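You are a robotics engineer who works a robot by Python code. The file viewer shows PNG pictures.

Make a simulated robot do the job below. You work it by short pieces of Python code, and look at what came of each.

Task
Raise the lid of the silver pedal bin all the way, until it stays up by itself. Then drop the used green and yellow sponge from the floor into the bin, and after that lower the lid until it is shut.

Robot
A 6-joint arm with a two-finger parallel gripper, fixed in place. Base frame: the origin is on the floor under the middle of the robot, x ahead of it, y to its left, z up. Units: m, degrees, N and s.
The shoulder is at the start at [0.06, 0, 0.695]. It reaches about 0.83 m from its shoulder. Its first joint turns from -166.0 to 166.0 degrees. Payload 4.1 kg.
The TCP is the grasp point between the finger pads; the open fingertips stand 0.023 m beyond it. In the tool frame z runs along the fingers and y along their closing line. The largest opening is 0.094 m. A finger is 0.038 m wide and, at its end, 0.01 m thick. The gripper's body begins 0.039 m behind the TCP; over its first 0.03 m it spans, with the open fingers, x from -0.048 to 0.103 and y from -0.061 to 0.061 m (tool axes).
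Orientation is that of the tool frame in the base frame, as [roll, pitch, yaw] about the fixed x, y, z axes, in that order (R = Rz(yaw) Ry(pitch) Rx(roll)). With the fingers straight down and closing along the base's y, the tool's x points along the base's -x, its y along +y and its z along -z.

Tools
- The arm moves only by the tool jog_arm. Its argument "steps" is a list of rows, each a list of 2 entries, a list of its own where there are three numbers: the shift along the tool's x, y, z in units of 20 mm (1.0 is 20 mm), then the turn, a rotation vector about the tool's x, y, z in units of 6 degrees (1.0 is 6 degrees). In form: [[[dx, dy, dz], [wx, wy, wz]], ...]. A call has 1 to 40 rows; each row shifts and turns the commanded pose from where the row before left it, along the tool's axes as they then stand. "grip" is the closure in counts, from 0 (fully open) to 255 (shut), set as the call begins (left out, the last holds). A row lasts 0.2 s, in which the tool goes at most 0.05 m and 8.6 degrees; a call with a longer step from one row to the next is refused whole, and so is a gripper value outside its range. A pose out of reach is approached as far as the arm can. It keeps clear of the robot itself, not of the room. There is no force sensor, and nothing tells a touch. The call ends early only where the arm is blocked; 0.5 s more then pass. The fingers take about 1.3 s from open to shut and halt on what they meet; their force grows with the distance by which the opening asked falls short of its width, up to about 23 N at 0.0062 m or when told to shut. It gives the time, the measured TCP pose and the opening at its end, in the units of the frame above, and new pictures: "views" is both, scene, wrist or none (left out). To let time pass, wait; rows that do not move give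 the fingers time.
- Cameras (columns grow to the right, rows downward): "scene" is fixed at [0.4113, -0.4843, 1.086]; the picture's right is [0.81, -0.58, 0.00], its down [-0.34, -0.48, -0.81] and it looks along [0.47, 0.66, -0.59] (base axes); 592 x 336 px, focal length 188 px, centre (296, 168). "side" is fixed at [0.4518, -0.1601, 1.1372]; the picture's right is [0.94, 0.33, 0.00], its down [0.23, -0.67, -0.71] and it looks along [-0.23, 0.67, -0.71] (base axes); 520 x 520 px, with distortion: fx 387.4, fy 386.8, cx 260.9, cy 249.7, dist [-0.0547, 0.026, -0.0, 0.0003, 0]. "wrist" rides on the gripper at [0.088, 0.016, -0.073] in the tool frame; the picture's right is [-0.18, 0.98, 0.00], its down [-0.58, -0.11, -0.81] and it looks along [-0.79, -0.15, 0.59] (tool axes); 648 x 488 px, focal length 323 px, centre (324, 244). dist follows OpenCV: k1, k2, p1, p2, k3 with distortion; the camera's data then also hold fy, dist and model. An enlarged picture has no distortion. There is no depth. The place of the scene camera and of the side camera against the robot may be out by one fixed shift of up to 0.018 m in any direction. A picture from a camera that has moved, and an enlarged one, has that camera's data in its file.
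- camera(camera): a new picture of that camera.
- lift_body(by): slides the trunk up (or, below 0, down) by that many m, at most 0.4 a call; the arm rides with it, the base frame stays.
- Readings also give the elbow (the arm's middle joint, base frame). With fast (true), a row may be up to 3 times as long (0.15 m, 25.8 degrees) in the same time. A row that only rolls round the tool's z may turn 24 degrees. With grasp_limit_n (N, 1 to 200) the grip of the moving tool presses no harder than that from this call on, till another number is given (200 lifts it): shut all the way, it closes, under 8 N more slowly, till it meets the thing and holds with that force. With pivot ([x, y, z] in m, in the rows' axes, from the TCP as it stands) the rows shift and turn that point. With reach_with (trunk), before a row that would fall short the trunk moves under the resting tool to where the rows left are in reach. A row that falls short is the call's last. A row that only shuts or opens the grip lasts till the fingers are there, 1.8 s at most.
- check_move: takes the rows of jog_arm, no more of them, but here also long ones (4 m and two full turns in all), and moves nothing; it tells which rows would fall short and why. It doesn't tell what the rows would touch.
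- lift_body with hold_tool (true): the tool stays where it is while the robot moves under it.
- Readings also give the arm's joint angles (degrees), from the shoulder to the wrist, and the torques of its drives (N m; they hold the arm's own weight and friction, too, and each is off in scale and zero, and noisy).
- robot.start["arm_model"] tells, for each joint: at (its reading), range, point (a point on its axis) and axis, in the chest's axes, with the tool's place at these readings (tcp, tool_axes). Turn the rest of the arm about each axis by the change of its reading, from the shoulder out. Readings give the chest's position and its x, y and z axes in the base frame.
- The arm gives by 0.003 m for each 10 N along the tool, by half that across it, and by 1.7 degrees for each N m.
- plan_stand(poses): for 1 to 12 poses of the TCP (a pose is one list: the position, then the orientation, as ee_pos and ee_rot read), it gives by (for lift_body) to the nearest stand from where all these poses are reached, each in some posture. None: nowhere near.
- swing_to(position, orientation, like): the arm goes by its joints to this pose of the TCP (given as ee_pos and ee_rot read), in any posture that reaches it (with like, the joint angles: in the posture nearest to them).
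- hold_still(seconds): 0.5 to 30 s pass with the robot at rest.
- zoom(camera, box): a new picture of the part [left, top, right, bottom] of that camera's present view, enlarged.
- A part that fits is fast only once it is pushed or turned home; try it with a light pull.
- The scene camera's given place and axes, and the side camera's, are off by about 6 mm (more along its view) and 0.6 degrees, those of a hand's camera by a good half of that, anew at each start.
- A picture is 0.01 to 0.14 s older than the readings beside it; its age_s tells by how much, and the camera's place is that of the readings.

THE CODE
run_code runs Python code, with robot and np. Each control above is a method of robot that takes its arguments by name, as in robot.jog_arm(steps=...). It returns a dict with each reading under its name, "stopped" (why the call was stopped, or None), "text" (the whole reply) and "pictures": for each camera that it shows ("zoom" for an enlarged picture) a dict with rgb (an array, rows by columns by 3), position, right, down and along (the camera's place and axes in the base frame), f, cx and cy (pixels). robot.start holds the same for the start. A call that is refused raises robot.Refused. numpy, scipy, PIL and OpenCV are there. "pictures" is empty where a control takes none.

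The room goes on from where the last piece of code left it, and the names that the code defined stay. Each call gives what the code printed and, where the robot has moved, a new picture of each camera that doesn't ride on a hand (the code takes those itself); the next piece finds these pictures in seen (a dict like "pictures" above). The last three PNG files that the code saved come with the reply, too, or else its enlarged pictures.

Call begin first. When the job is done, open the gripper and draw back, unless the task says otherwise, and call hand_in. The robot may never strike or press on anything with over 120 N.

Request:
begin()

```text
The code runs in /workdir/runs/start0.
t: 0.0
ee_pos: [0.1266, 0.3224, 0.7886]
ee_rot: [-179.9, 0.0, 180.0]
width: 0.0938
joint angles: [-78.3, -7.8, 0.0, 111.4, 0.0, 76.3, 78.3]
joint torques: [0.3, -8.04, -0.2, -6.79, 0.01, -0.04, 0.03]
elbow: [0.0591, -0.0061, 1.0092]
trunk travel left (down, up): [-0.125, 0.465]
chest position: [-0.0005, 0.0006, 0.6942]
chest axes: [[1.0, 0.0, 0.0], [0.0, 1.0, -0.0001], [0.0, 0.0001, 1.0]]
at 0 s; pictures: scene, side
```

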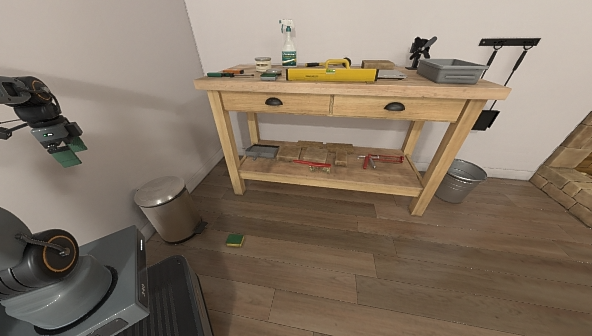

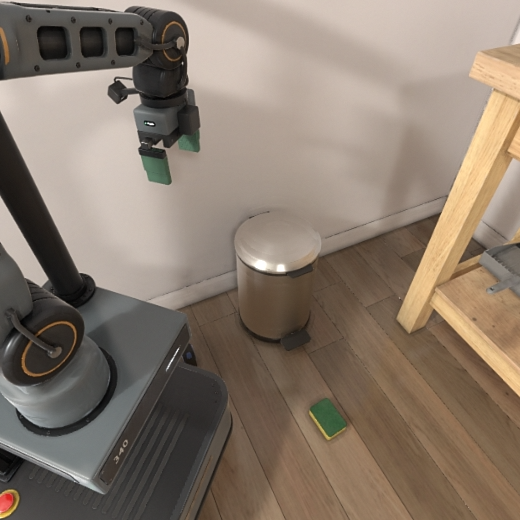

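```python
print(robot.start.keys())
print(robot.start['arm_model'])
print(robot.start['text'])
for k,v in robot.start['pictures'].items():
    print(k,{a:b for a,b in v.items() if a!='rgb'})
z=robot.zoom(camera='side',box=[210,190,350,360])
z2=robot.zoom(camera='scene',box=[120,160,260,260])
z3=robot.zoom(camera='side',box=[290,380,370,460])
```

```text
dict_keys(['stopped', 'text', 't', 'ee_pos', 'ee_rot', 'width', 'joint angles', 'joint torques', 'elbow', 'trunk travel left (down, up)', 'chest position', 'chest axes', 'pictures', 'arm_model'])
{'at': [-78.26, -7.76, 0.0, 111.43, 0.0, 76.33, 78.25], 'range': [[-164.0, 164.0], [-84.0, 118.0], [0.0, 0.0], [2.0, 147.0], [-164.0, 164.0], [-115.0, 115.0], [-172.0, 172.0]], 'point': [[0.06, -0.0001, -0.1608], [0.06, -0.0001, 0.0001], [0.0575, -0.0125, 0.0929], [0.0588, -0.0062, 0.3143], [0.0818, 0.1047, 0.324], [0.1271, 0.3226, 0.2699], [0.1271, 0.3226, 0.1999]], 'axis': [[0.0, 0.0001, -1.0], [-0.9791, 0.2035, 0.0001], [0.0, 0.0, 0.0], [-0.9791, 0.2035, 0.0001], [0.1977, 0.9513, -0.2363], [-0.9791, 0.2035, 0.0001], [-0.0001, 0.0001, -1.0]], 'slides': [False, False, False, False, False, False, False], 'tcp': [0.1271, 0.3226, 0.0929], 'tool_axes': [[-1.0, -0.0001, 0.0001], [-0.0001, 1.0, 0.0001], [-0.0001, 0.0001, -1.0]]}
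t: 0.0
ee_pos: [0.1266, 0.3224, 0.7886]
ee_rot: [-179.9, 0.0, 180.0]
width: 0.0938
joint angles: [-78.3, -7.8, 0.0, 111.4, 0.0, 76.3, 78.3]
joint torques: [0.3, -8.04, -0.2, -6.79, 0.01, -0.04, 0.03]
elbow: [0.0591, -0.0061, 1.0092]
trunk travel left (down, up): [-0.125, 0.465]
chest position: [-0.0005, 0.0006, 0.6942]
chest axes: [[1.0, 0.0, 0.0], [0.0, 1.0, -0.0001], [0.0, 0.0001, 1.0]]
scene {'position': array([ 0.4113, -0.4843,  1.086 ]), 'right': array([ 0.8123, -0.5832,  0.    ]), 'down': array([-0.3422, -0.4766, -0.8098]), 'along': array([ 0.4722,  0.6578, -0.5867]), 'f': 187.6, 'cx': 296.0, 'cy': 168.0, 'age_s': 0.09}
wrist {'position': array([0.0388, 0.3394, 0.8592]), 'right': array([1.835e-01, 9.830e-01, 1.000e-04]), 'down': array([ 0.5819, -0.1086,  0.8059]), 'along': array([ 0.7922, -0.1479, -0.592 ]), 'f': 323.3, 'cx': 324.0, 'cy': 244.0, 'age_s': 0.022}
side {'position': array([ 0.4518, -0.1601,  1.1372]), 'right': array([0.9445, 0.3284, 0.    ]), 'down': array([ 0.2318, -0.6668, -0.7083]), 'along': array([-0.2326,  0.669 , -0.7059]), 'f': 387.4, 'cx': 260.9, 'cy': 249.7, 'fy': 386.8, 'dist': array([-0.0547,  0.026 , -0.    ,  0.0003,  0.    ]), 'model': 'radial', 'age_s': 0.107}
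at 0 s; pictures: 002_zoom.png, 003_zoom.png, 004_zoom.png
```

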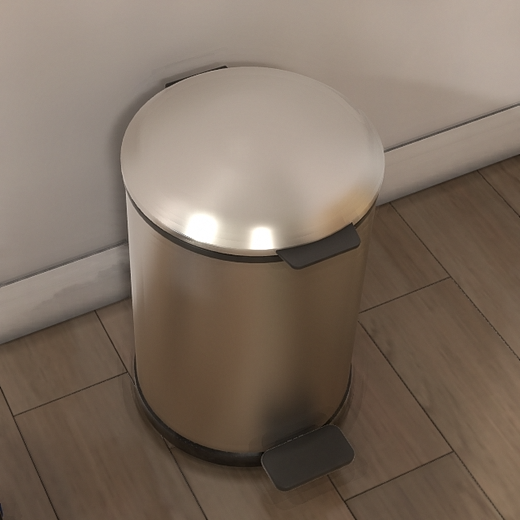

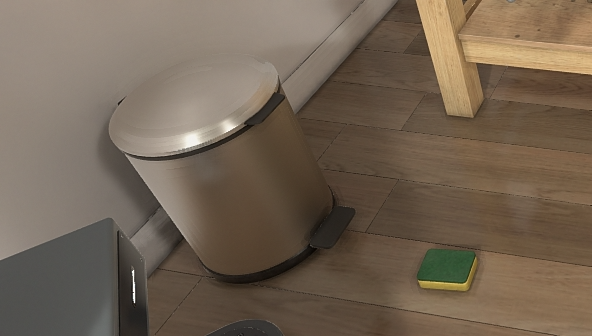

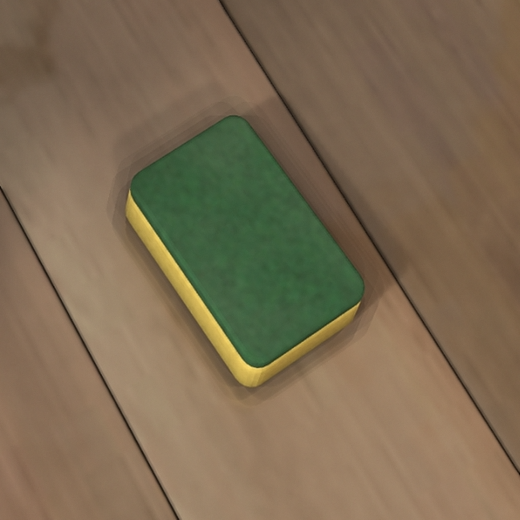

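```python
import cv2
from PIL import Image
from scipy.spatial.transform import Rotation as Rot
np.set_printoptions(precision=4,suppress=True)
def ray(p,u,v):
    f=p['f']; fy=p.get('fy',f)
    if 'dist' in p and p['dist'] is not None:
        K=np.array([[f,0,p['cx']],[0,fy,p['cy']],[0,0,1]])
        x,y=cv2.undistortPoints(np.array([[[u,v]]],float),K,np.array(p['dist'],float))[0,0]
    else:
        x=(u-p['cx'])/f;y=(v-p['cy'])/fy
    d=np.array(p['along'])+x*np.array(p['right'])+y*np.array(p['down'])
    return np.array(p['position']),d/np.linalg.norm(d)
def onz(p,u,v,z):
    o,d=ray(p,u,v); return o+d*(z-o[2])/d[2]
def tri(*obs):
    A=np.zeros((3,3));b=np.zeros(3);rs=[]
    for p,u,v in obs:
        o,d=ray(p,u,v);M=np.eye(3)-np.outer(d,d);A+=M;b+=M@o;rs.append((o,M))
    X=np.linalg.solve(A,b)
    return X,[round(float(np.linalg.norm(M@(X-o))),4) for o,M in rs]
def proj(p,X):
    X=np.atleast_2d(np.array(X,float))-np.array(p['position'])
    c=np.stack([X@np.array(p['right']),X@np.array(p['down']),X@np.array(p['along'])],1)
    x=c[:,0]/c[:,2];y=c[:,1]/c[:,2]
    if 'dist' in p and p['dist'] is not None:
        k1,k2,p1,p2,k3=p['dist'];r2=x*x+y*y;s=1+k1*r2+k2*r2**2+k3*r2**3
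        x,y=x*s+2*p1*x*y+p2*(r2+2*x*x),y*s+p1*(r2+2*y*y)+2*p2*x*y
    return np.stack([p['cx']+p['f']*x,p['cy']+p.get('fy',p['f'])*y],1)
Z1=z['pictures']['zoom'];Z2=z2['pictures']['zoom'];Z3=z3['pictures']['zoom']
print({a:b for a,b in Z1.items() if a!='rgb'})
print('tab L',tri((Z1,296,267),(Z2,253,125)))
print('tab R',tri((Z1,359,243),(Z2,284,96)))
print('pedal L',tri((Z1,280,489),(Z2,328,247)))
print('pedal R',tri((Z1,354,456),(Z2,354,210)))
print('sponge',tri((Z3,246,240),(Z2,447,265)))
for q in [(128,183),(238,112),(368,293),(254,372)]: print(onz(Z3,*q,0.03))
print('wall base',onz(Z1,0,345,0),onz(Z1,519,157,0))
w=robot.camera(camera='wrist')
Image.fromarray(w['pictures']['wrist']['rgb']).save('w.png')
```

```text
{'position': array([ 0.4518, -0.1601,  1.1372]), 'right': array([0.9445, 0.3284, 0.    ]), 'down': array([ 0.2318, -0.6668, -0.7083]), 'along': array([-0.2326,  0.669 , -0.7059]), 'f': 1176.1, 'cx': 201.4, 'cy': 182.2, 'age_s': 0.107}
tab L (array([0.3062, 0.5302, 0.3285]), [0.0038, 0.0038])
tab R (array([0.3591, 0.5666, 0.3387]), [0.0085, 0.0085])
pedal L (array([0.3241, 0.4822, 0.027 ]), [0.0082, 0.0082])
pedal R (array([0.388 , 0.555 , 0.0146]), [0.0087, 0.0087])
sponge (array([0.4977, 0.3184, 0.015 ]), [0.008, 0.008])
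[0.4331 0.321  0.03  ]
[0.4734 0.3701 0.03  ]
[0.5451 0.3085 0.03  ]
[0.5044 0.2593 0.03  ]
wall base [-0.0606  0.5761  0.    ] [0.4806 1.1109 0.    ]
at 0 s; pictures: w.png
```

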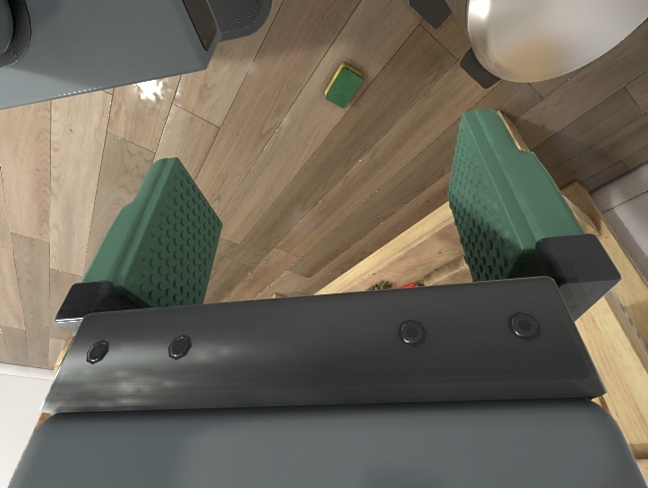

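```python
AM=robot.start['arm_model']
def FK(q,chest=None,full=False):
    T=np.eye(4);pts=[]
    for i in range(7):
        a=np.array(AM['axis'][i]);p=np.array(AM['point'][i])
        pts.append(T[:3,:3]@p+T[:3,3])
        if np.linalg.norm(a)<.5: continue
        R=Rot.from_rotvec(a/np.linalg.norm(a)*np.radians(q[i]-AM['at'][i])).as_matrix()
        M=np.eye(4);M[:3,:3]=R;M[:3,3]=p-R@p;T=T@M
    c=np.array(chest if chest is not None else S['chest position'])
    P=T[:3,:3]@np.array(AM['tcp'])+T[:3,3]+c
    R=T[:3,:3]@np.array(AM['tool_axes']).T
    return (P,R,np.array(pts)+c) if full else (P,R)
from scipy.optimize import least_squares
idx=[0,1,3,4,5,6]
def IK(P,R,q0,chest=None):
    lo=np.array([AM['range'][i][0] for i in idx]);hi=np.array([AM['range'][i][1] for i in idx])
    def mk(x):
        q=np.zeros(7);q[idx]=x;return q
    def f(x):
        p,r=FK(mk(x),chest);return np.r_[(p-P)*1000,Rot.from_matrix(r@R.T).as_rotvec()*300]
    s=least_squares(f,np.clip(np.array(q0)[idx],lo+.01,hi-.01),bounds=(lo,hi))
    return mk(s.x),np.linalg.norm(s.fun)
S=robot.start
def pose(s=None):
    s=s or S
    return np.array(s['ee_pos']),Rot.from_euler('xyz',s['ee_rot'],degrees=True).as_matrix()
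def eul(R): return Rot.from_matrix(R).as_euler('xyz',degrees=True)
def rows_for(path,start=None,ds=0.02,da=5):
    P,R=start or pose();rows=[]
    for P1,R1 in path:
        P1=np.array(P1,float);rv=Rot.from_matrix(R.T@R1).as_rotvec()
        n=int(max(1,np.ceil(np.linalg.norm(P1-P)/ds-1e-6),np.ceil(np.degrees(np.linalg.norm(rv))/da-1e-6)))
        dP=(P1-P)/n
        for k in range(n):
            rows.append([list(map(float,R.T@dP/0.02)),list(map(float,np.degrees(rv)/n/6))])
            R=R@Rot.from_rotvec(rv/n).as_matrix()
        P=P1
    return rows
def show(s):
    print('t',s['t'],'pos',s['ee_pos'],'rot',s['ee_rot'],'w',s['width'],'stop',s['stopped']);print('  q',s['joint angles'],'tq',s['joint torques'],'chest',s['chest position'])
def go(path,ds=0.02,da=5,quiet=False,**kw):
    global S
    rows=rows_for(path,ds=ds,da=da)
    for i in range(0,len(rows),40):
        S=robot.jog_arm(steps=rows[i:i+40],**kw)
        if S['stopped']: print(S['text']);break
    if not quiet: show(S)
    P,R=pose()
    if not quiet: print('  err',(P-path[-1][0])*1000,np.degrees(Rot.from_matrix(R@path[-1][1].T).as_rotvec()))
    return S
def chk(path):
    print(robot.check_move(steps=rows_for(path,ds=0.05,da=12))['text'])
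def frame(z,x):
    z=np.array(z,float);z/=np.linalg.norm(z);x=np.array(x,float);x=x-z*(x@z);x/=np.linalg.norm(x)
    return np.stack([x,np.cross(z,x),z],1)
def snap(name,cam='wrist'):
    p=robot.camera(camera=cam)['pictures'][cam];Image.fromarray(p['rgb']).save(name+'.png');return p
W0=w['pictures']['wrist']
n=np.array([0.707,-0.707,0])
Rv=frame([0,0,-1],n)
Pv=np.array([0.35,0.44,0.58])
print(IK(Pv,Rv,S['joint angles']))
chk([(Pv,Rv)])
```

```text
(array([-56.5392,  39.351 ,   0.    ,  84.1487,  -0.0105,  56.504 ,
       -78.4592]), np.float64(3.920025296206623e-13))
every row is in reach
at 0 s; pictures: scene, side
```

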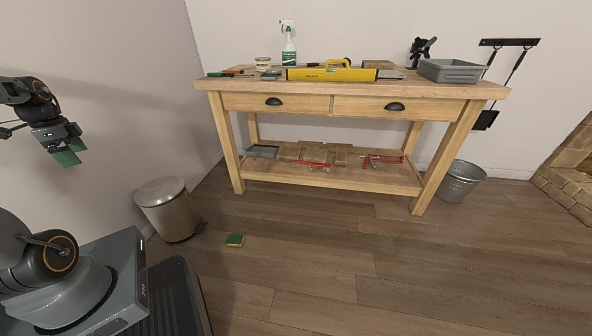

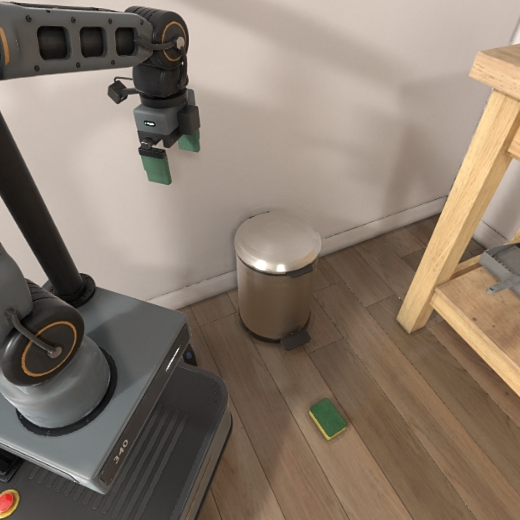

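```python
print('leg',onz(robot.start['pictures']['side'],411,334,0),onz(robot.start['pictures']['side'],397,319,0))
go([(Pv,Rv)],ds=0.02,da=6)
W1=snap('w1')
```

```text
leg [0.6998 0.6986 0.    ] [0.6477 0.7467 0.    ]
t 5.1 pos [0.3509, 0.4408, 0.5788] rot [-179.8, 0.2, -44.9] w 0.0938 stop None
  q [-56.5, 39.7, 0.0, 83.9, 0.3, 56.3, -78.8] tq [-0.02, -18.87, -0.12, -5.76, -0.05, -0.08, 0.1] chest [-0.0005, 0.0007, 0.6942]
  err [ 0.9  0.8 -1.2] [0.2828 0.0002 0.0997]
at 5 s; pictures: scene, side, w1.png
```

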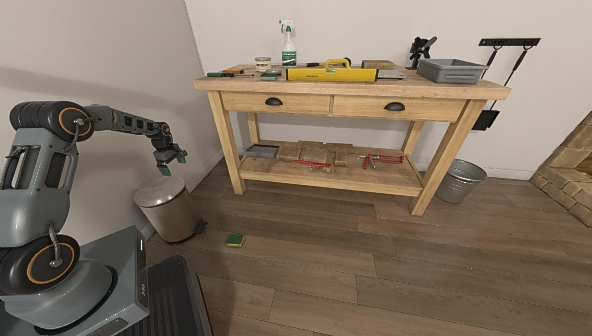

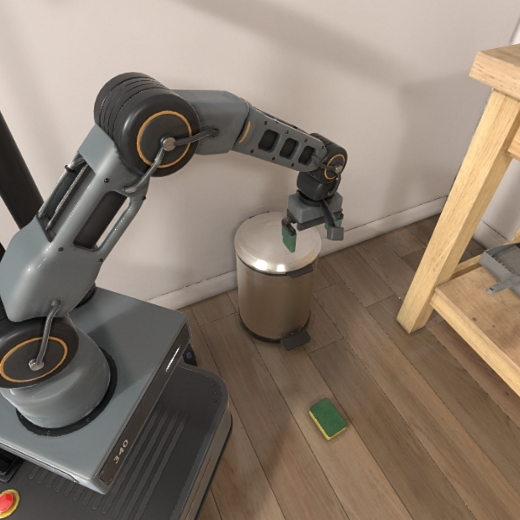

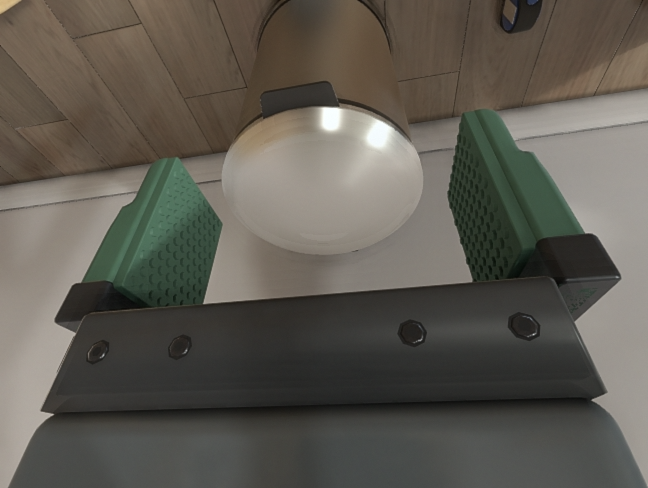

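```python
def zs(name,box,cam='wrist'):
    p=robot.zoom(camera=cam,box=box)['pictures']['zoom'];Image.fromarray(p['rgb']).save(name+'.png');return p
A1=zs('a1',[190,65,450,265])
P2=np.array([0.47,0.47,0.47]); d=np.array([0.25,0.63,0])-P2;d[2]=0;d/=np.linalg.norm(d)
R2=frame(np.array([0,0,-1])+0.25*d,-d)
print(IK(P2,R2,S['joint angles']));chk([(P2,R2)])
go([(P2,R2)])
W2=snap('w2')
```

```text
(array([ -44.9329,   72.6766,    0.    ,   42.5712,   14.9927,   67.71  ,
       -105.1182]), np.float64(3.3992495002301303e-11))
every row is in reach
t 7.3 pos [0.4697, 0.4692, 0.4717] rot [-179.9, 14.1, -36.0] w 0.0938 stop None
  q [-44.9, 72.4, 0.0, 42.9, 15.0, 67.7, -105.1] tq [0.71, -22.37, -0.13, -5.98, 0.24, -0.03, 0.02] chest [-0.0006, 0.0006, 0.6943]
  err [-0.3 -0.8  1.7] [ 0.1159 -0.0055  0.0031]
at 7 s; pictures: scene, side, a1.png, w2.png
```

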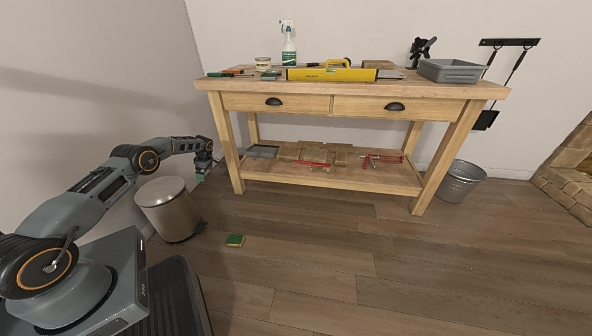

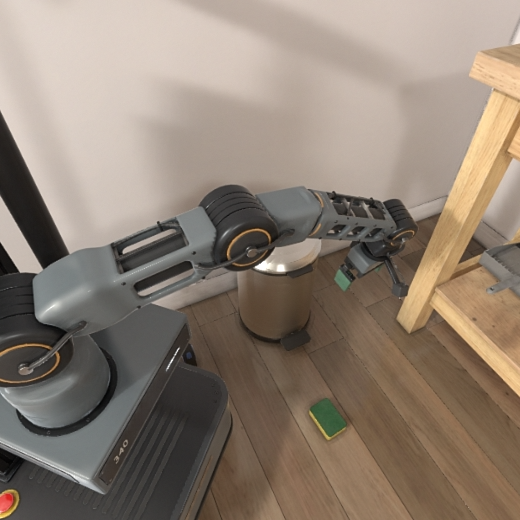

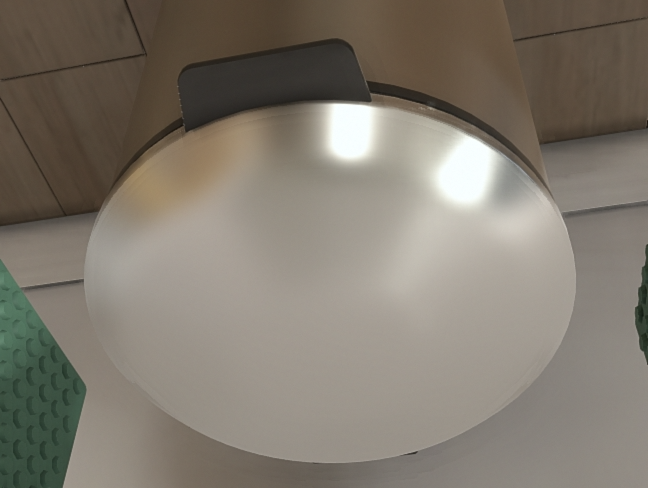

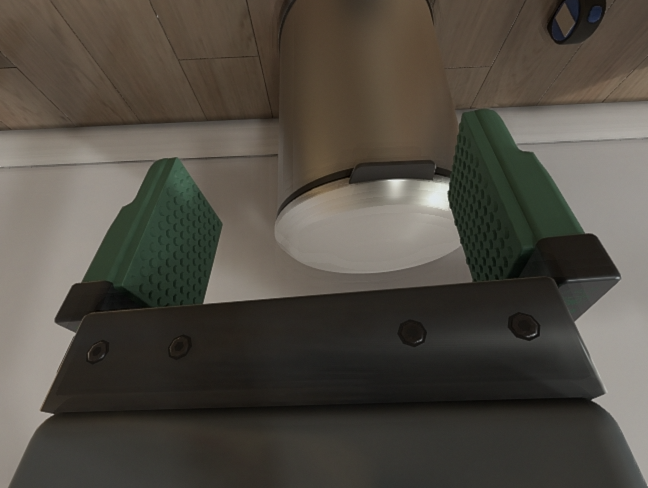

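```python
A2=zs('a2',[260,130,470,290])
P3=np.array([0.17,0.47,0.50]); d=np.array([0.25,0.64,0])-P3;d[2]=0;d/=np.linalg.norm(d)
R3=frame(np.array([0,0,-1])-0.1*d,-d)
mid=(np.array([0.35,0.44,0.54]),Rv)
print(IK(P3,R3,S['joint angles']));chk([mid,(P3,R3)])
go([mid,(P3,R3)])
W3=snap('w3')
A3=zs('a3',[170,40,490,280])
```

```text
(array([-76.3303,  43.587 ,   0.    ,  92.9152,   1.4985,  49.108 ,
        10.4908]), np.float64(2.510991496121007e-13))
every row is in reach
t 12.5 pos [0.1699, 0.4711, 0.4977] rot [-179.8, -6.0, -115.2] w 0.0938 stop None
  q [-76.4, 44.2, 0.0, 92.3, 1.4, 49.4, 10.7] tq [0.42, -17.85, -0.06, -4.98, 0.11, 0.18, 0.05] chest [-0.0005, 0.0007, 0.6942]
  err [-0.1  1.1 -2.3] [-0.3466 -0.0568  0.0215]
at 12 s; pictures: scene, side, a2.png, w3.png, a3.png
```

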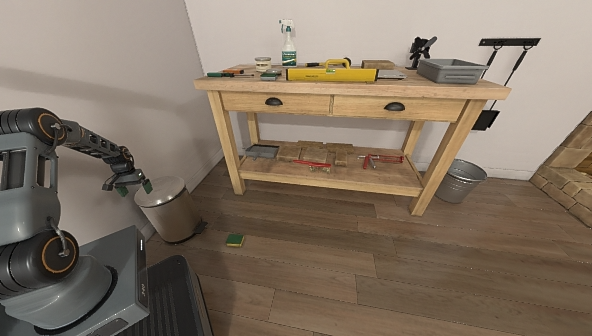

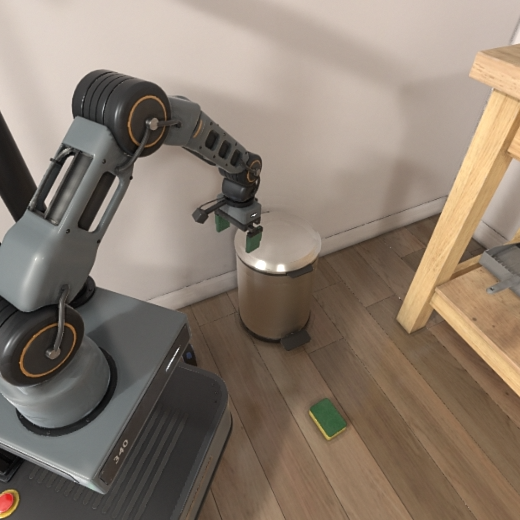

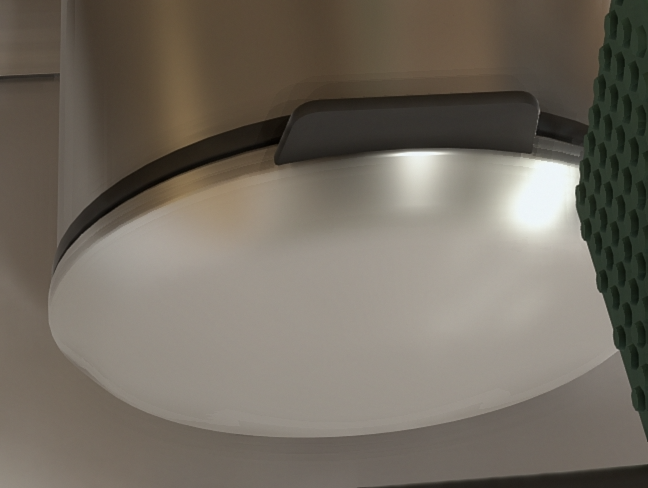

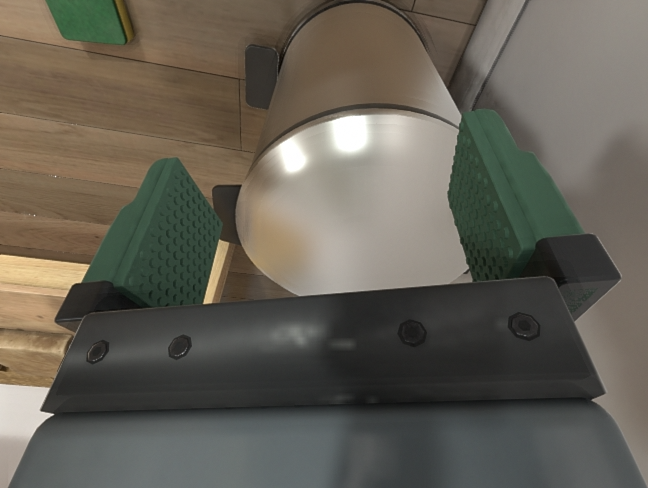

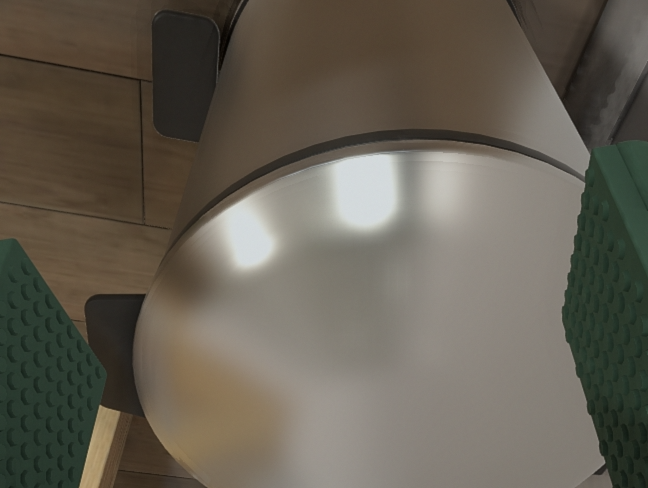

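```python
print('inner R',tri((A1,371,101),(A2,532,154),(A3,145,296)))
print('inner L',tri((A1,186,131),(A2,276,164)))
print('outer R',tri((A1,349,42),(A2,534,97),(A3,85,298)))
print('outer L',tri((A1,179,70),(A2,297,105)))
P4=np.array([0.15,0.50,0.51]); d=np.array([0.18,0.70,0])-P4;d[2]=0;d/=np.linalg.norm(d)
R4=frame(np.array([0,0,-1])+0.15*d,-d)
go([(P4,R4)])
W4=snap('w4')
A4=zs('a4',[170,40,490,280])
```

```text
inner R (array([0.2876, 0.5056, 0.3536]), [0.0017, 0.0013, 0.0016])
inner L (array([0.3447, 0.5597, 0.3554]), [0.0002, 0.0002])
outer R (array([0.3098, 0.4917, 0.3523]), [0.0009, 0.0003, 0.0012])
outer L (array([0.3579, 0.5394, 0.3515]), [0.0003, 0.0003])
t 13.8 pos [0.1502, 0.4983, 0.5105] rot [-179.9, 8.9, -98.4] w 0.0938 stop None
  q [-79.7, 39.9, 0.0, 98.2, 0.3, 33.0, -2.2] tq [-0.05, -17.96, -0.18, -5.15, -0.02, -0.23, 0.01] chest [-0.0005, 0.0006, 0.6942]
  err [ 0.2 -1.7  0.5] [ 0.3507 -0.1521  0.1156]
at 14 s; pictures: scene, side, w4.png, a4.png
```

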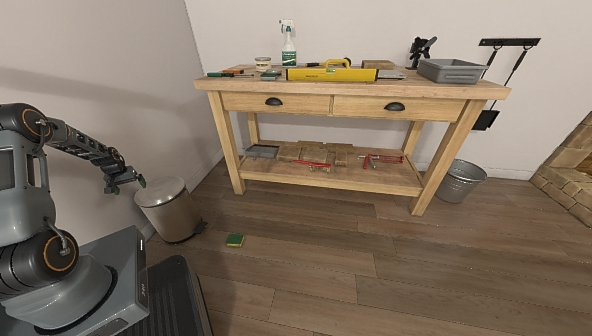

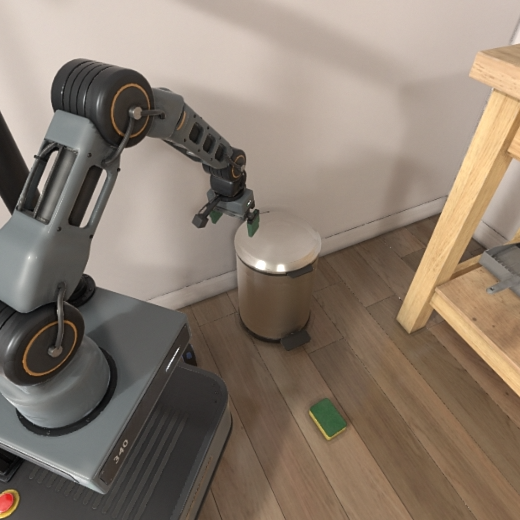

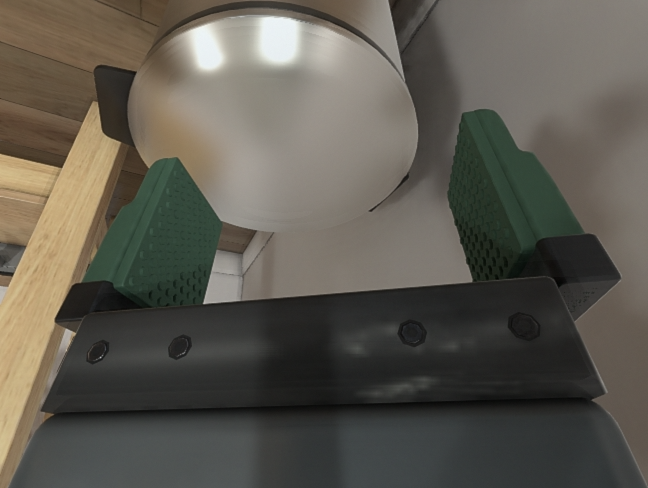

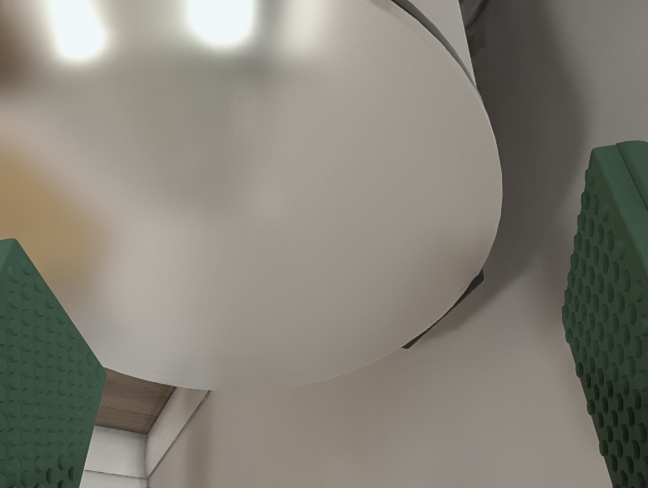

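```python
obs=[(A1,[(85,280),(92,230),(110,192),(576,275),(568,232),(545,186),(100,338),(560,340),(130,382),(500,408),(200,435),(330,463),(420,451)]),
(A2,[(48,310),(52,280),(60,347),(120,403),(200,429),(290,437),(420,424),(520,398),(600,361)]),
(A3,[(133,360),(138,320),(140,403),(165,452),(200,487)]),
(A4,[(502,190),(495,130),(496,235),(470,285),(400,349),(320,378),(215,390),(130,379)])]
for p,ps in obs:
    pts=np.array([onz(p,u,v,0.356) for u,v in ps])[:,:2]
def res(x):
    r=[]
    for p,ps in obs:
        for u,v in ps: r.append(np.linalg.norm(onz(p,u,v,x[3])[:2]-x[:2])-x[2])
    return np.array(r)
s=least_squares(res,[0.25,0.6,0.1,0.35]);print(s.x,res(s.x)*1000)
print('hinge',tri((A4,484,279),(A1,415,454)),tri((A4,408,349),(A1,316,463)))
print('hinge side',tri((A4,484,279),(Z1,165,83)),tri((A4,408,349),(Z1,226,66)))
print('tab side', tri((A1,371,101),(A2,532,154),(Z1,277,251)),tri((A1,186,131),(A2,276,164),(Z1,353,224)))
print('wall floor', onz(W1,0,185,0),onz(W1,647,88,0),onz(W2,0,130,0),onz(W2,647,100,0))
print('skirting top',onz(W1,0,210,0.08),onz(W1,647,122,0.08),onz(W2,0,167,0.08),onz(W2,647,138,0.08))
print('thing',tri((W1,521,12),(W2,576,18)))
print('pedal',tri((A3,153,12),(Z1,280,489)),onz(A3,153,12,.03),onz(A3,156,135,.03))
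def overlay(p,name,lines,scale=1):
    im=p['rgb'].copy()
    if scale!=1: im=cv2.resize(im,None,fx=scale,fy=scale,interpolation=cv2.INTER_CUBIC)
    for L in lines:
        uv=proj(p,L)*scale
        if len(uv)==1: cv2.circle(im,tuple(np.round(uv[0]).astype(int)),3,(255,0,0),1)
        else: cv2.polylines(im,[np.round(uv).astype(np.int32)],False,(255,0,0),1)
    Image.fromarray(im).save(name+'.png')
def circ(c,r,z): t=np.linspace(0,2*np.pi,90);return np.stack([c[0]+r*np.cos(t),c[1]+r*np.sin(t),z+0*t],1)
for nm,p in [('o1',A1),('o2',A2),('o4',W4)]: overlay(p,nm,[circ(s.x,s.x[2],s.x[3])])
```

```text
[0.2317 0.6156 0.124  0.3646] [ 1.6136  3.9608  5.8572 -1.5378  0.3801  3.2902 -1.1137 -5.0389 -2.5562
 -7.7377 -1.5728 -2.6651 -3.3431  5.5561 10.89   -0.4814  0.5667  7.9005
 12.335   7.911   2.452  -3.0922 -2.0976 -0.3849 -3.7369 -4.494  -4.6371
  3.1012  6.7311  1.1052 -2.5709 -5.5431 -9.5743 -7.1428 -4.33  ]
hinge (array([0.117 , 0.6878, 0.3532]), [0.0017, 0.0017]) (array([0.166 , 0.7317, 0.356 ]), [0.0006, 0.0006])
hinge side (array([0.1151, 0.6965, 0.3534]), [0.0075, 0.0075]) (array([0.1654, 0.7445, 0.354 ]), [0.0062, 0.0062])
tab side (array([0.2904, 0.5064, 0.3611]), [0.0032, 0.0045, 0.0075]) (array([0.3445, 0.5617, 0.3589]), [0.0035, 0.0042, 0.0076])
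wall floor [0.7791 1.3818 0.    ] [-0.3422  0.2793  0.    ] [0.6513 1.2538 0.    ] [-0.3409  0.2785  0.    ]
skirting top [0.7415 1.3714 0.08  ] [-0.3351  0.3153  0.08  ] [0.6316 1.2643 0.08  ] [-0.3511  0.3044  0.08  ]
thing (array([0.016 , 0.3514, 0.0235]), [0.0029, 0.0029])
pedal (array([0.3164, 0.4627, 0.0568]), [0.005, 0.005]) [0.3222 0.4618 0.03  ] [0.3884 0.5291 0.03  ]
at 14 s; pictures: o1.png, o2.png, o4.png
```

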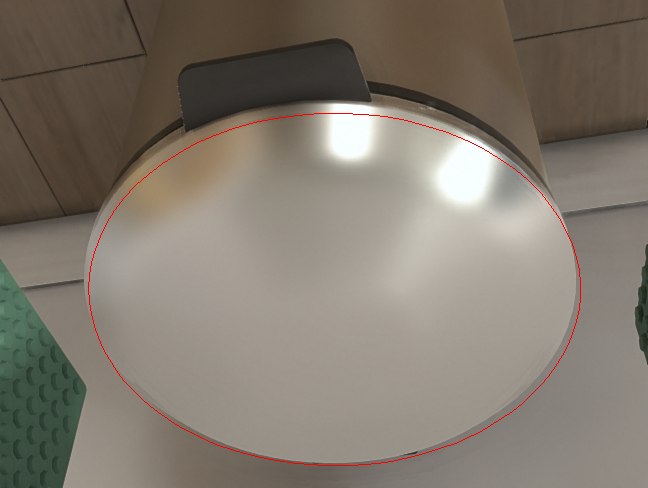

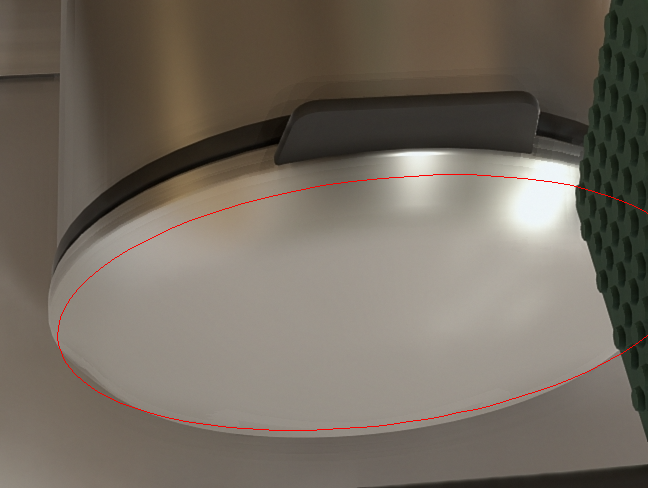

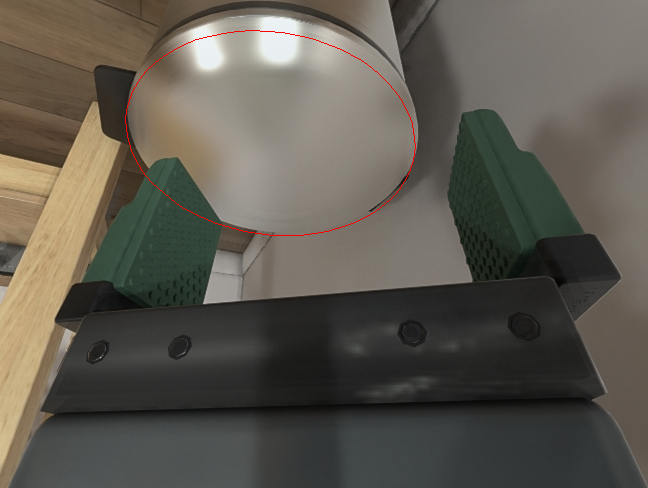

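```python
obs=[(A1,[(370,92),(440,110),(500,141),(540,177),(183,126),(150,150),(120,182)]),
(A2,[(278,143),(200,164),(140,192),(90,230),(60,268),(540,136),(580,146)]),
(A3,[(170,255),(200,221),(250,184),(320,152),(400,140),(480,146),(540,161),(583,181)]),
(W4,[(155,43),(190,22),(250,8),(310,15),(360,37),(395,70)])]
s=least_squares(res,[0.25,0.6,0.1,0.35]);print(s.x,res(s.x)*1000)
C=s.x.copy()
n=np.array([0.702,-0.712,0]);n/=np.linalg.norm(n);t=np.array([-n[1],n[0],0]);ez=np.array([0,0,1.])
C0=np.array([C[0],C[1],0])
def loc(X): X=np.array(X)-C0;return np.array([X@n,X@t,X[2]])
def wor(a,b,z): return C0+a*n+b*t+z*ez
for nm,X in dict(iR=[0.2876,0.5056,0.3536],iL=[0.3447,0.5597,0.3554],oR=[0.3098,0.4917,0.3523],oL=[0.3579,0.5394,0.3515],h1=[0.117,0.6878,0.3532],h2=[0.166,0.7317,0.356],w1=[0.6513,1.2538,0],w2=[-0.3409,0.2785,0],w3=[0.6316,1.2643,0.08],w4=[-0.3511,0.3044,0.08]).items(): print(nm,loc(X))
for p,ps in [(A1,[(195,64),(260,52),(330,40),(181,100),(362,78)]),(A2,[(315,100),(420,96),(515,92)]),(A3,[(86,320),(90,350),(110,295),(120,410)]),(W4,[(95,72),(99,100),(103,130),(115,68),(120,141)])]:
    print([loc(onz(p,u,v,0.353))[:2] for u,v in ps])
for nm,p in [('o1',A1),('o2',A2),('o4',W4)]: overlay(p,nm,[circ(s.x,s.x[2],s.x[3])])
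```

```text
[0.2299 0.6183 0.1268 0.3469] [-0.5257 -1.3421 -1.4302 -1.2505  0.5719  0.2663  0.1932  0.4125  1.3772
  0.7139 -0.8531 -0.9553 -1.2359 -1.4438 -1.1003 -1.0923 -0.8619  0.0561
 -0.667  -1.3752 -0.9132 -0.5002  3.2676  2.3221  2.3713  2.0089  1.6375
  0.3485]
iR [ 0.1207 -0.038   0.3536]
iL [0.1223 0.0406 0.3554]
oR [ 0.1462 -0.032   0.3523]
oL [0.146  0.0358 0.3515]
h1 [-0.1288 -0.0316  0.3532]
h2 [-0.1256  0.0341  0.356 ]
w1 [-0.1567  0.7463  0.    ]
w2 [-0.1588 -0.645   0.    ]
w3 [-0.178   0.7396  0.08  ]
w4 [-0.1844 -0.6341  0.08  ]
[array([0.1478, 0.0287]), array([0.148 , 0.0027]), array([ 0.1479, -0.0245]), array([0.1344, 0.039 ]), array([ 0.1309, -0.0342])]
[array([0.1504, 0.0309]), array([0.1499, 0.0015]), array([ 0.1496, -0.0252])]
[array([ 0.1473, -0.0212]), array([ 0.147 , -0.0029]), array([ 0.1358, -0.0374]), array([0.1352, 0.0371])]
[array([ 0.1473, -0.0314]), array([ 0.1471, -0.0065]), array([0.1471, 0.0257]), array([ 0.1348, -0.0406]), array([0.1352, 0.0336])]
at 14 s; pictures: o1.png, o2.png, o4.png
```

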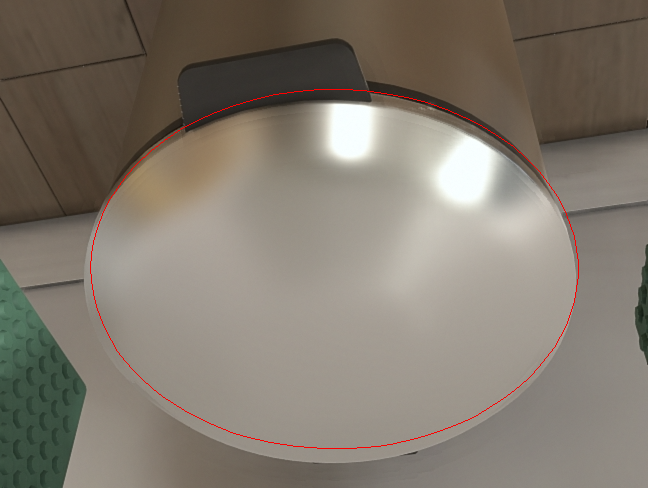

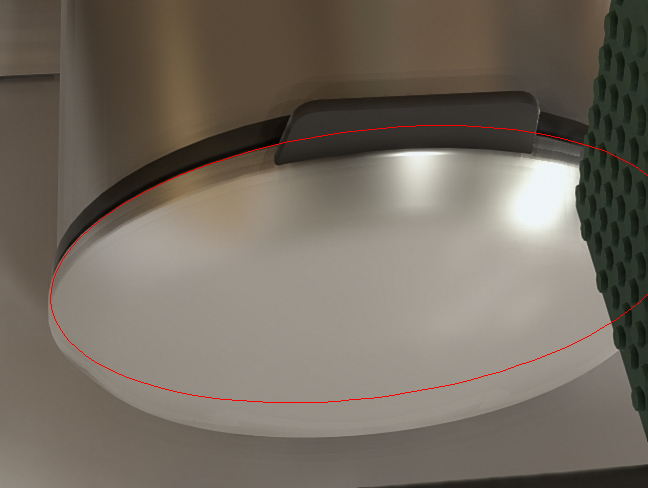

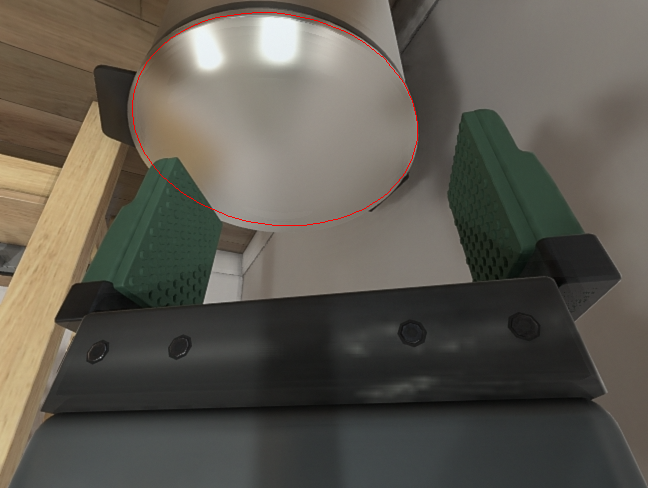

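```python
def line_az(obs):
    A=[];b=[]
    for p,u,v in obs:
        o,d=ray(p,u,v);o2=loc(o)[[0,2]];d2=np.array([d@n,d[2]]);d2/=np.linalg.norm(d2);m=np.array([-d2[1],d2[0]]);A.append(m);b.append(m@o2)
    x=np.linalg.lstsq(np.array(A),np.array(b),rcond=None)[0];return x,np.array(A)@x-b
print('skirt top',line_az([(A1,22,287),(A1,83,280),(A1,563,214),(A1,647,202),(A2,0,77),(A2,58,74),(W3,527,0),(W3,480,90),(W4,437,0),(W4,402,52),(A4,210,391),(A4,148,478)]))
print('skirt bot',line_az([(A1,0,225),(A1,95,212),(A1,545,143),(A1,647,130),(W3,486,0),(W3,450,85),(A4,176,388),(A4,148,433)]))
H=np.array([-0.125,0.350])
def lidpt(th,r,h,b=0):
    th=np.radians(th);return wor(H[0]+r*np.cos(th)-h*np.sin(th),b,H[1]+r*np.sin(th)+h*np.cos(th))
def forkR(phi,sk=8,sx=1):
    ph=np.radians(phi);z=-n*np.cos(ph)-ez*np.sin(ph);k=np.radians(sk)
    return frame(z*np.cos(k)+t*np.sin(k),sx*t)
def forkpose(th,phi,r0,g,b=-0.012,h0=0,sk=8,sx=1):
    R=forkR(phi,sk,sx);ph=np.radians(phi);up=-n*np.sin(ph)+ez*np.cos(ph)
    return lidpt(th,r0,h0,b)-0.023*R[:,2]+up*g/2,R
for cz in [0.6,0.64,0.68]:
  for sx in [1,-1]:
    q=np.array([-50,70,0,50,90*1,80,0.]);print('chest',cz,'sx',sx)
    for th,phi,r0 in [(0,0,0.32),(0,0,0.258),(30,15,.256),(60,35,.252),(90,50,.245),(97,50,.245)]:
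        P,R=forkpose(th,phi,r0,0.03,sx=sx);q,e=IK(P,R,q,[0,0,cz]);print(th,P,q.round(0),round(e,1))
```

```text
skirt top (array([-0.177 ,  0.0817]), array([-0.0015, -0.0002,  0.0001, -0.0002,  0.0006,  0.0004,  0.0008,
        0.0002, -0.0016,  0.0005,  0.0006,  0.0004]))
skirt bot (array([-0.1666, -0.0082]), array([-0.001 ,  0.0003, -0.0007,  0.0014, -0.0014,  0.0009,  0.0005,
        0.    ]))
chest 0.6 sx 1
0 [0.372  0.4525 0.365 ] [-37.  77.   0.  71.  90.  90. 122.] 0.0
0 [0.3285 0.4967 0.365 ] [-43.  77.   0.  72.  96.  86. 121.] 0.0
30 [0.2997 0.5258 0.4984] [-49.  51.   0.  87.  89.  71. 132.] 0.0
60 [0.2268 0.5997 0.5936] [-62.  39.   0.  78.  66.  53. 164.] 0.0
90 [0.1335 0.6944 0.6221] [-75.  43.   0.  70.  57.  42. 172.] 76.2
97 [0.1126 0.7156 0.6203] [-77.  45.   0.  68.  59.  40. 172.] 85.8
chest 0.6 sx -1
0 [0.372  0.4525 0.365 ] [-37.  77.   0.  71.  90.  90. -58.] 0.0
0 [0.3285 0.4967 0.365 ] [-43.  77.   0.  72.  96.  86. -59.] 0.0
30 [0.2997 0.5258 0.4984] [-49.  51.   0.  87.  89.  71. -48.] 0.0
60 [0.2268 0.5997 0.5936] [-62.  39.   0.  78.  66.  53. -16.] 0.0
90 [0.1335 0.6944 0.6221] [-77.  54.   0.  42.  33.  58.  24.] 0.0
97 [0.1126 0.7156 0.6203] [-80.  62.   0.  28.  30.  62.  30.] 0.0
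chest 0.64 sx 1
0 [0.372  0.4525 0.365 ] [-37.  85.   0.  64.  90.  90. 121.] 0.0
0 [0.3285 0.4967 0.365 ] [-43.  84.   0.  66.  96.  87. 120.] 0.0
30 [0.2997 0.5258 0.4984] [-49.  56.   0.  86.  90.  71. 128.] 0.0
60 [0.2268 0.5997 0.5936] [-62.  43.   0.  80.  69.  51. 158.] 0.0
90 [0.1335 0.6944 0.6221] [-75.  46.   0.  70.  57.  40. 172.] 63.0
97 [0.1126 0.7156 0.6203] [-77.  48.   0.  67.  58.  38. 172.] 73.0
chest 0.64 sx -1
0 [0.372  0.4525 0.365 ] [-37.  85.   0.  64.  90.  90. -59.] 0.0
0 [0.3285 0.4967 0.365 ] [-43.  84.   0.  66.  96.  87. -60.] 0.0
30 [0.2997 0.5258 0.4984] [-49.  56.   0.  86.  90.  71. -52.] 0.0
60 [0.2268 0.5997 0.5936] [-62.  43.   0.  80.  69.  51. -22.] 0.0
90 [0.1335 0.6944 0.6221] [-77.  54.   0.  48.  36.  52.  20.] 0.0
97 [0.1126 0.7156 0.6203] [-80.  61.   0.  37.  33.  55.  26.] 0.0
chest 0.68 sx 1
0 [0.372  0.4525 0.365 ] [-37.  92.   0.  55.  90.  90. 122.] 0.0
0 [0.3285 0.4967 0.365 ] [-43.  92.   0.  57.  96.  86. 121.] 0.0
30 [0.2997 0.5258 0.4984] [-49.  62.   0.  83.  91.  71. 125.] 0.0
60 [0.2268 0.5997 0.5936] [-62.  46.   0.  81.  73.  50. 152.] 0.0
90 [0.1335 0.6944 0.6221] [-76.  50.   0.  68.  57.  39. 172.] 50.9
97 [0.1126 0.7156 0.6203] [-78.  52.   0.  66.  58.  37. 172.] 61.1
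chest 0.68 sx -1
0 [0.372  0.4525 0.365 ] [-37.  92.   0.  55.  90.  90. -58.] 0.0
0 [0.3285 0.4967 0.365 ] [-43.  92.   0.  57.  96.  86. -59.] 0.0
30 [0.2997 0.5258 0.4984] [-49.  62.   0.  83.  91.  71. -55.] 0.0
60 [0.2268 0.5997 0.5936] [-62.  46.   0.  81.  73.  50. -28.] 0.0
90 [0.1335 0.6944 0.6221] [-77.  56.   0.  51.  38.  48.  16.] 0.0
97 [0.1126 0.7156 0.6203] [-80.  62.   0.  41.  35.  50.  22.] 0.0
at 14 s; pictures: none, as the robot has not moved
```

```python
def simq(path,ds=0.04,da=12,chest=None):
    P,R=pose();q=np.array(S['joint angles'])
    for r in rows_for(path,ds=ds,da=da):
        P=P+R@np.array(r[0])*0.02;R=R@Rot.from_rotvec(np.radians(np.array(r[1])*6)).as_matrix()
        q,e=IK(P,R,q,chest);print(loc(P).round(3),q.round(0),round(e,1))
def fp(th,phi,r0,g=0.03,**k): 
    k.setdefault('sx',-1);return forkpose(th,phi,r0,g,**k)
m1=(wor(0.22,-0.05,0.52),forkR(70,8,-1))
m2=(wor(0.23,-0.025,0.44),forkR(25,8,-1))
pre=fp(0,0,0.33,h0=-0.015)
S=robot.lift_body(by=-0.03);show(S)
simq([m1,m2,pre]);chk([m1,m2,pre])
```

```text
t 14.8 pos [0.1505, 0.4999, 0.481] rot [-179.9, 9.0, -98.5] w 0.0938 stop None
  q [-79.7, 40.1, 0.0, 98.2, 0.3, 32.7, -2.0] tq [0.12, -16.93, -0.07, -5.15, 0.03, -0.3, 0.04] chest [-0.002, -0.0, 0.6669]
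[ 0.06  -0.125  0.488] [-74.  38.   0. 100.   6.  32.  -6.] 0.0
[ 0.092 -0.11   0.494] [-69.  37.   0. 101.  12.  32.  -9.] 0.0
[ 0.124 -0.095  0.501] [-64.  37.   0. 101.  18.  33. -13.] 0.0
[ 0.156 -0.08   0.507] [-59.  36.   0. 101.  23.  35. -15.] 0.0
[ 0.188 -0.065  0.514] [-54.  36.   0.  99.  27.  37. -16.] 0.0
[ 0.22 -0.05  0.52] [-49.  37.   0.  97.  31.  40. -17.] 0.0
[ 0.222 -0.044  0.5  ] [-45.  42.   0.  96.  48.  43. -33.] 0.0
[ 0.225 -0.037  0.48 ] [-42.  48.   0.  93.  61.  50. -45.] 0.0
[ 0.227 -0.031  0.46 ] [-39.  55.   0.  89.  70.  59. -53.] 0.0
[ 0.23  -0.025  0.44 ] [-37.  63.   0.  83.  77.  69. -57.] 0.0
[ 0.229 -0.022  0.41 ] [-36.  72.   0.  76.  81.  76. -60.] 0.0
[ 0.229 -0.018  0.38 ] [-35.  82.   0.  67.  85.  83. -60.] 0.0
[ 0.228 -0.015  0.35 ] [-35.  93.   0.  54.  89.  91. -57.] 0.0
every row is in reach
at 15 s; pictures: scene, side
```

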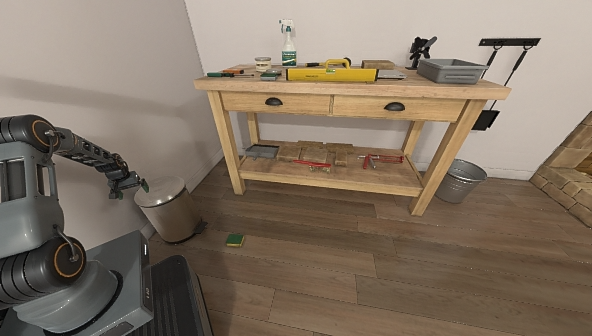

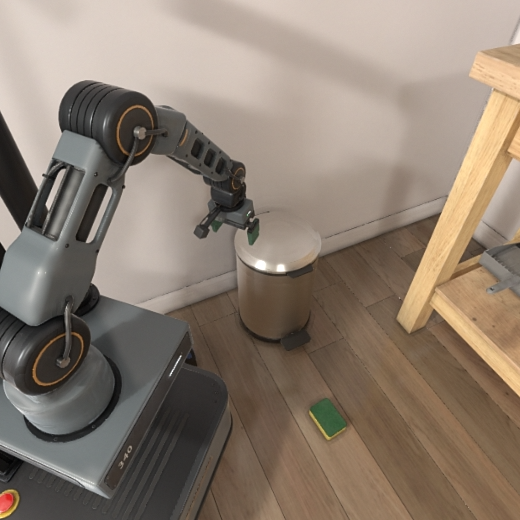

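```python
go([m1,m2,pre],grip=150)
W5=snap('w5')
```

```text
t 20.2 pos [0.3798, 0.4446, 0.3483] rot [90.3, -0.1, -143.5] w 0.0389 stop None
  q [-35.5, 93.3, 0.0, 54.0, 89.1, 90.3, -57.3] tq [-0.08, -20.19, -0.07, -4.04, 0.76, 0.89, 0.07] chest [-0.002, -0.0001, 0.667]
  err [ 0.794  -0.8027 -1.7   ] [-0.3006 -0.0983 -0.0945]
at 20 s; pictures: scene, side, w5.png
```

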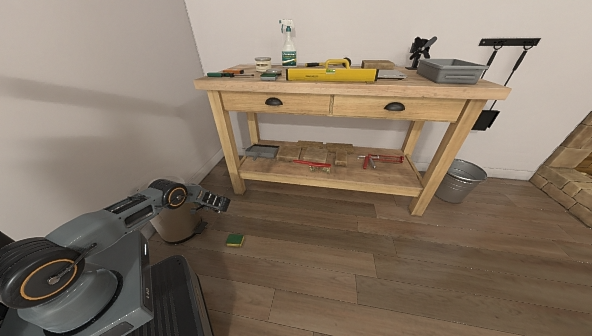

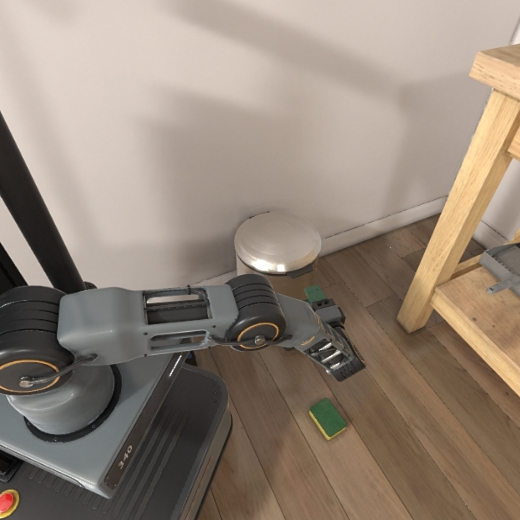

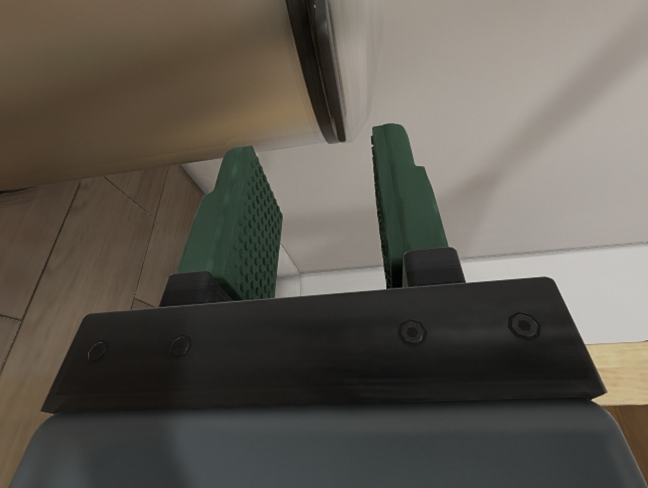

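```python
def tabL(th,h):
    return np.array([lidpt(th,r,h,b) for r,b in [(0.246,-0.039),(0.265,-0.039),(0.273,-0.031),(0.273,0.031),(0.265,0.039),(0.246,0.039)]])
def fing(sgn):
    P,R=pose();wd=S['width']/2
    return np.array([P+R@np.array([x,sgn*wd,z]) for x,z in [(0.019,-0.02),(0.019,0.023),(-0.019,0.023),(-0.019,-0.02)]])
go([fp(0,0,0.29,h0=-0.015)],ds=0.01)
A5=zs('a5',[220,60,440,280])
overlay(A5,'o5',[tabL(0,0.003),fing(1),fing(-1)])
```

```text
t 21.5 pos [0.3499, 0.4726, 0.3521] rot [89.9, -0.3, -143.6] w 0.0389 stop None
  q [-39.9, 91.7, 0.0, 57.5, 93.1, 88.3, -59.0] tq [0.32, -20.67, -0.06, -3.76, 0.6, 0.95, 0.03] chest [-0.002, -0.0001, 0.6669]
  err [-1.0225 -1.2862  2.1   ] [-0.098   0.3006 -0.1951]
at 22 s; pictures: scene, side, a5.png, o5.png
```

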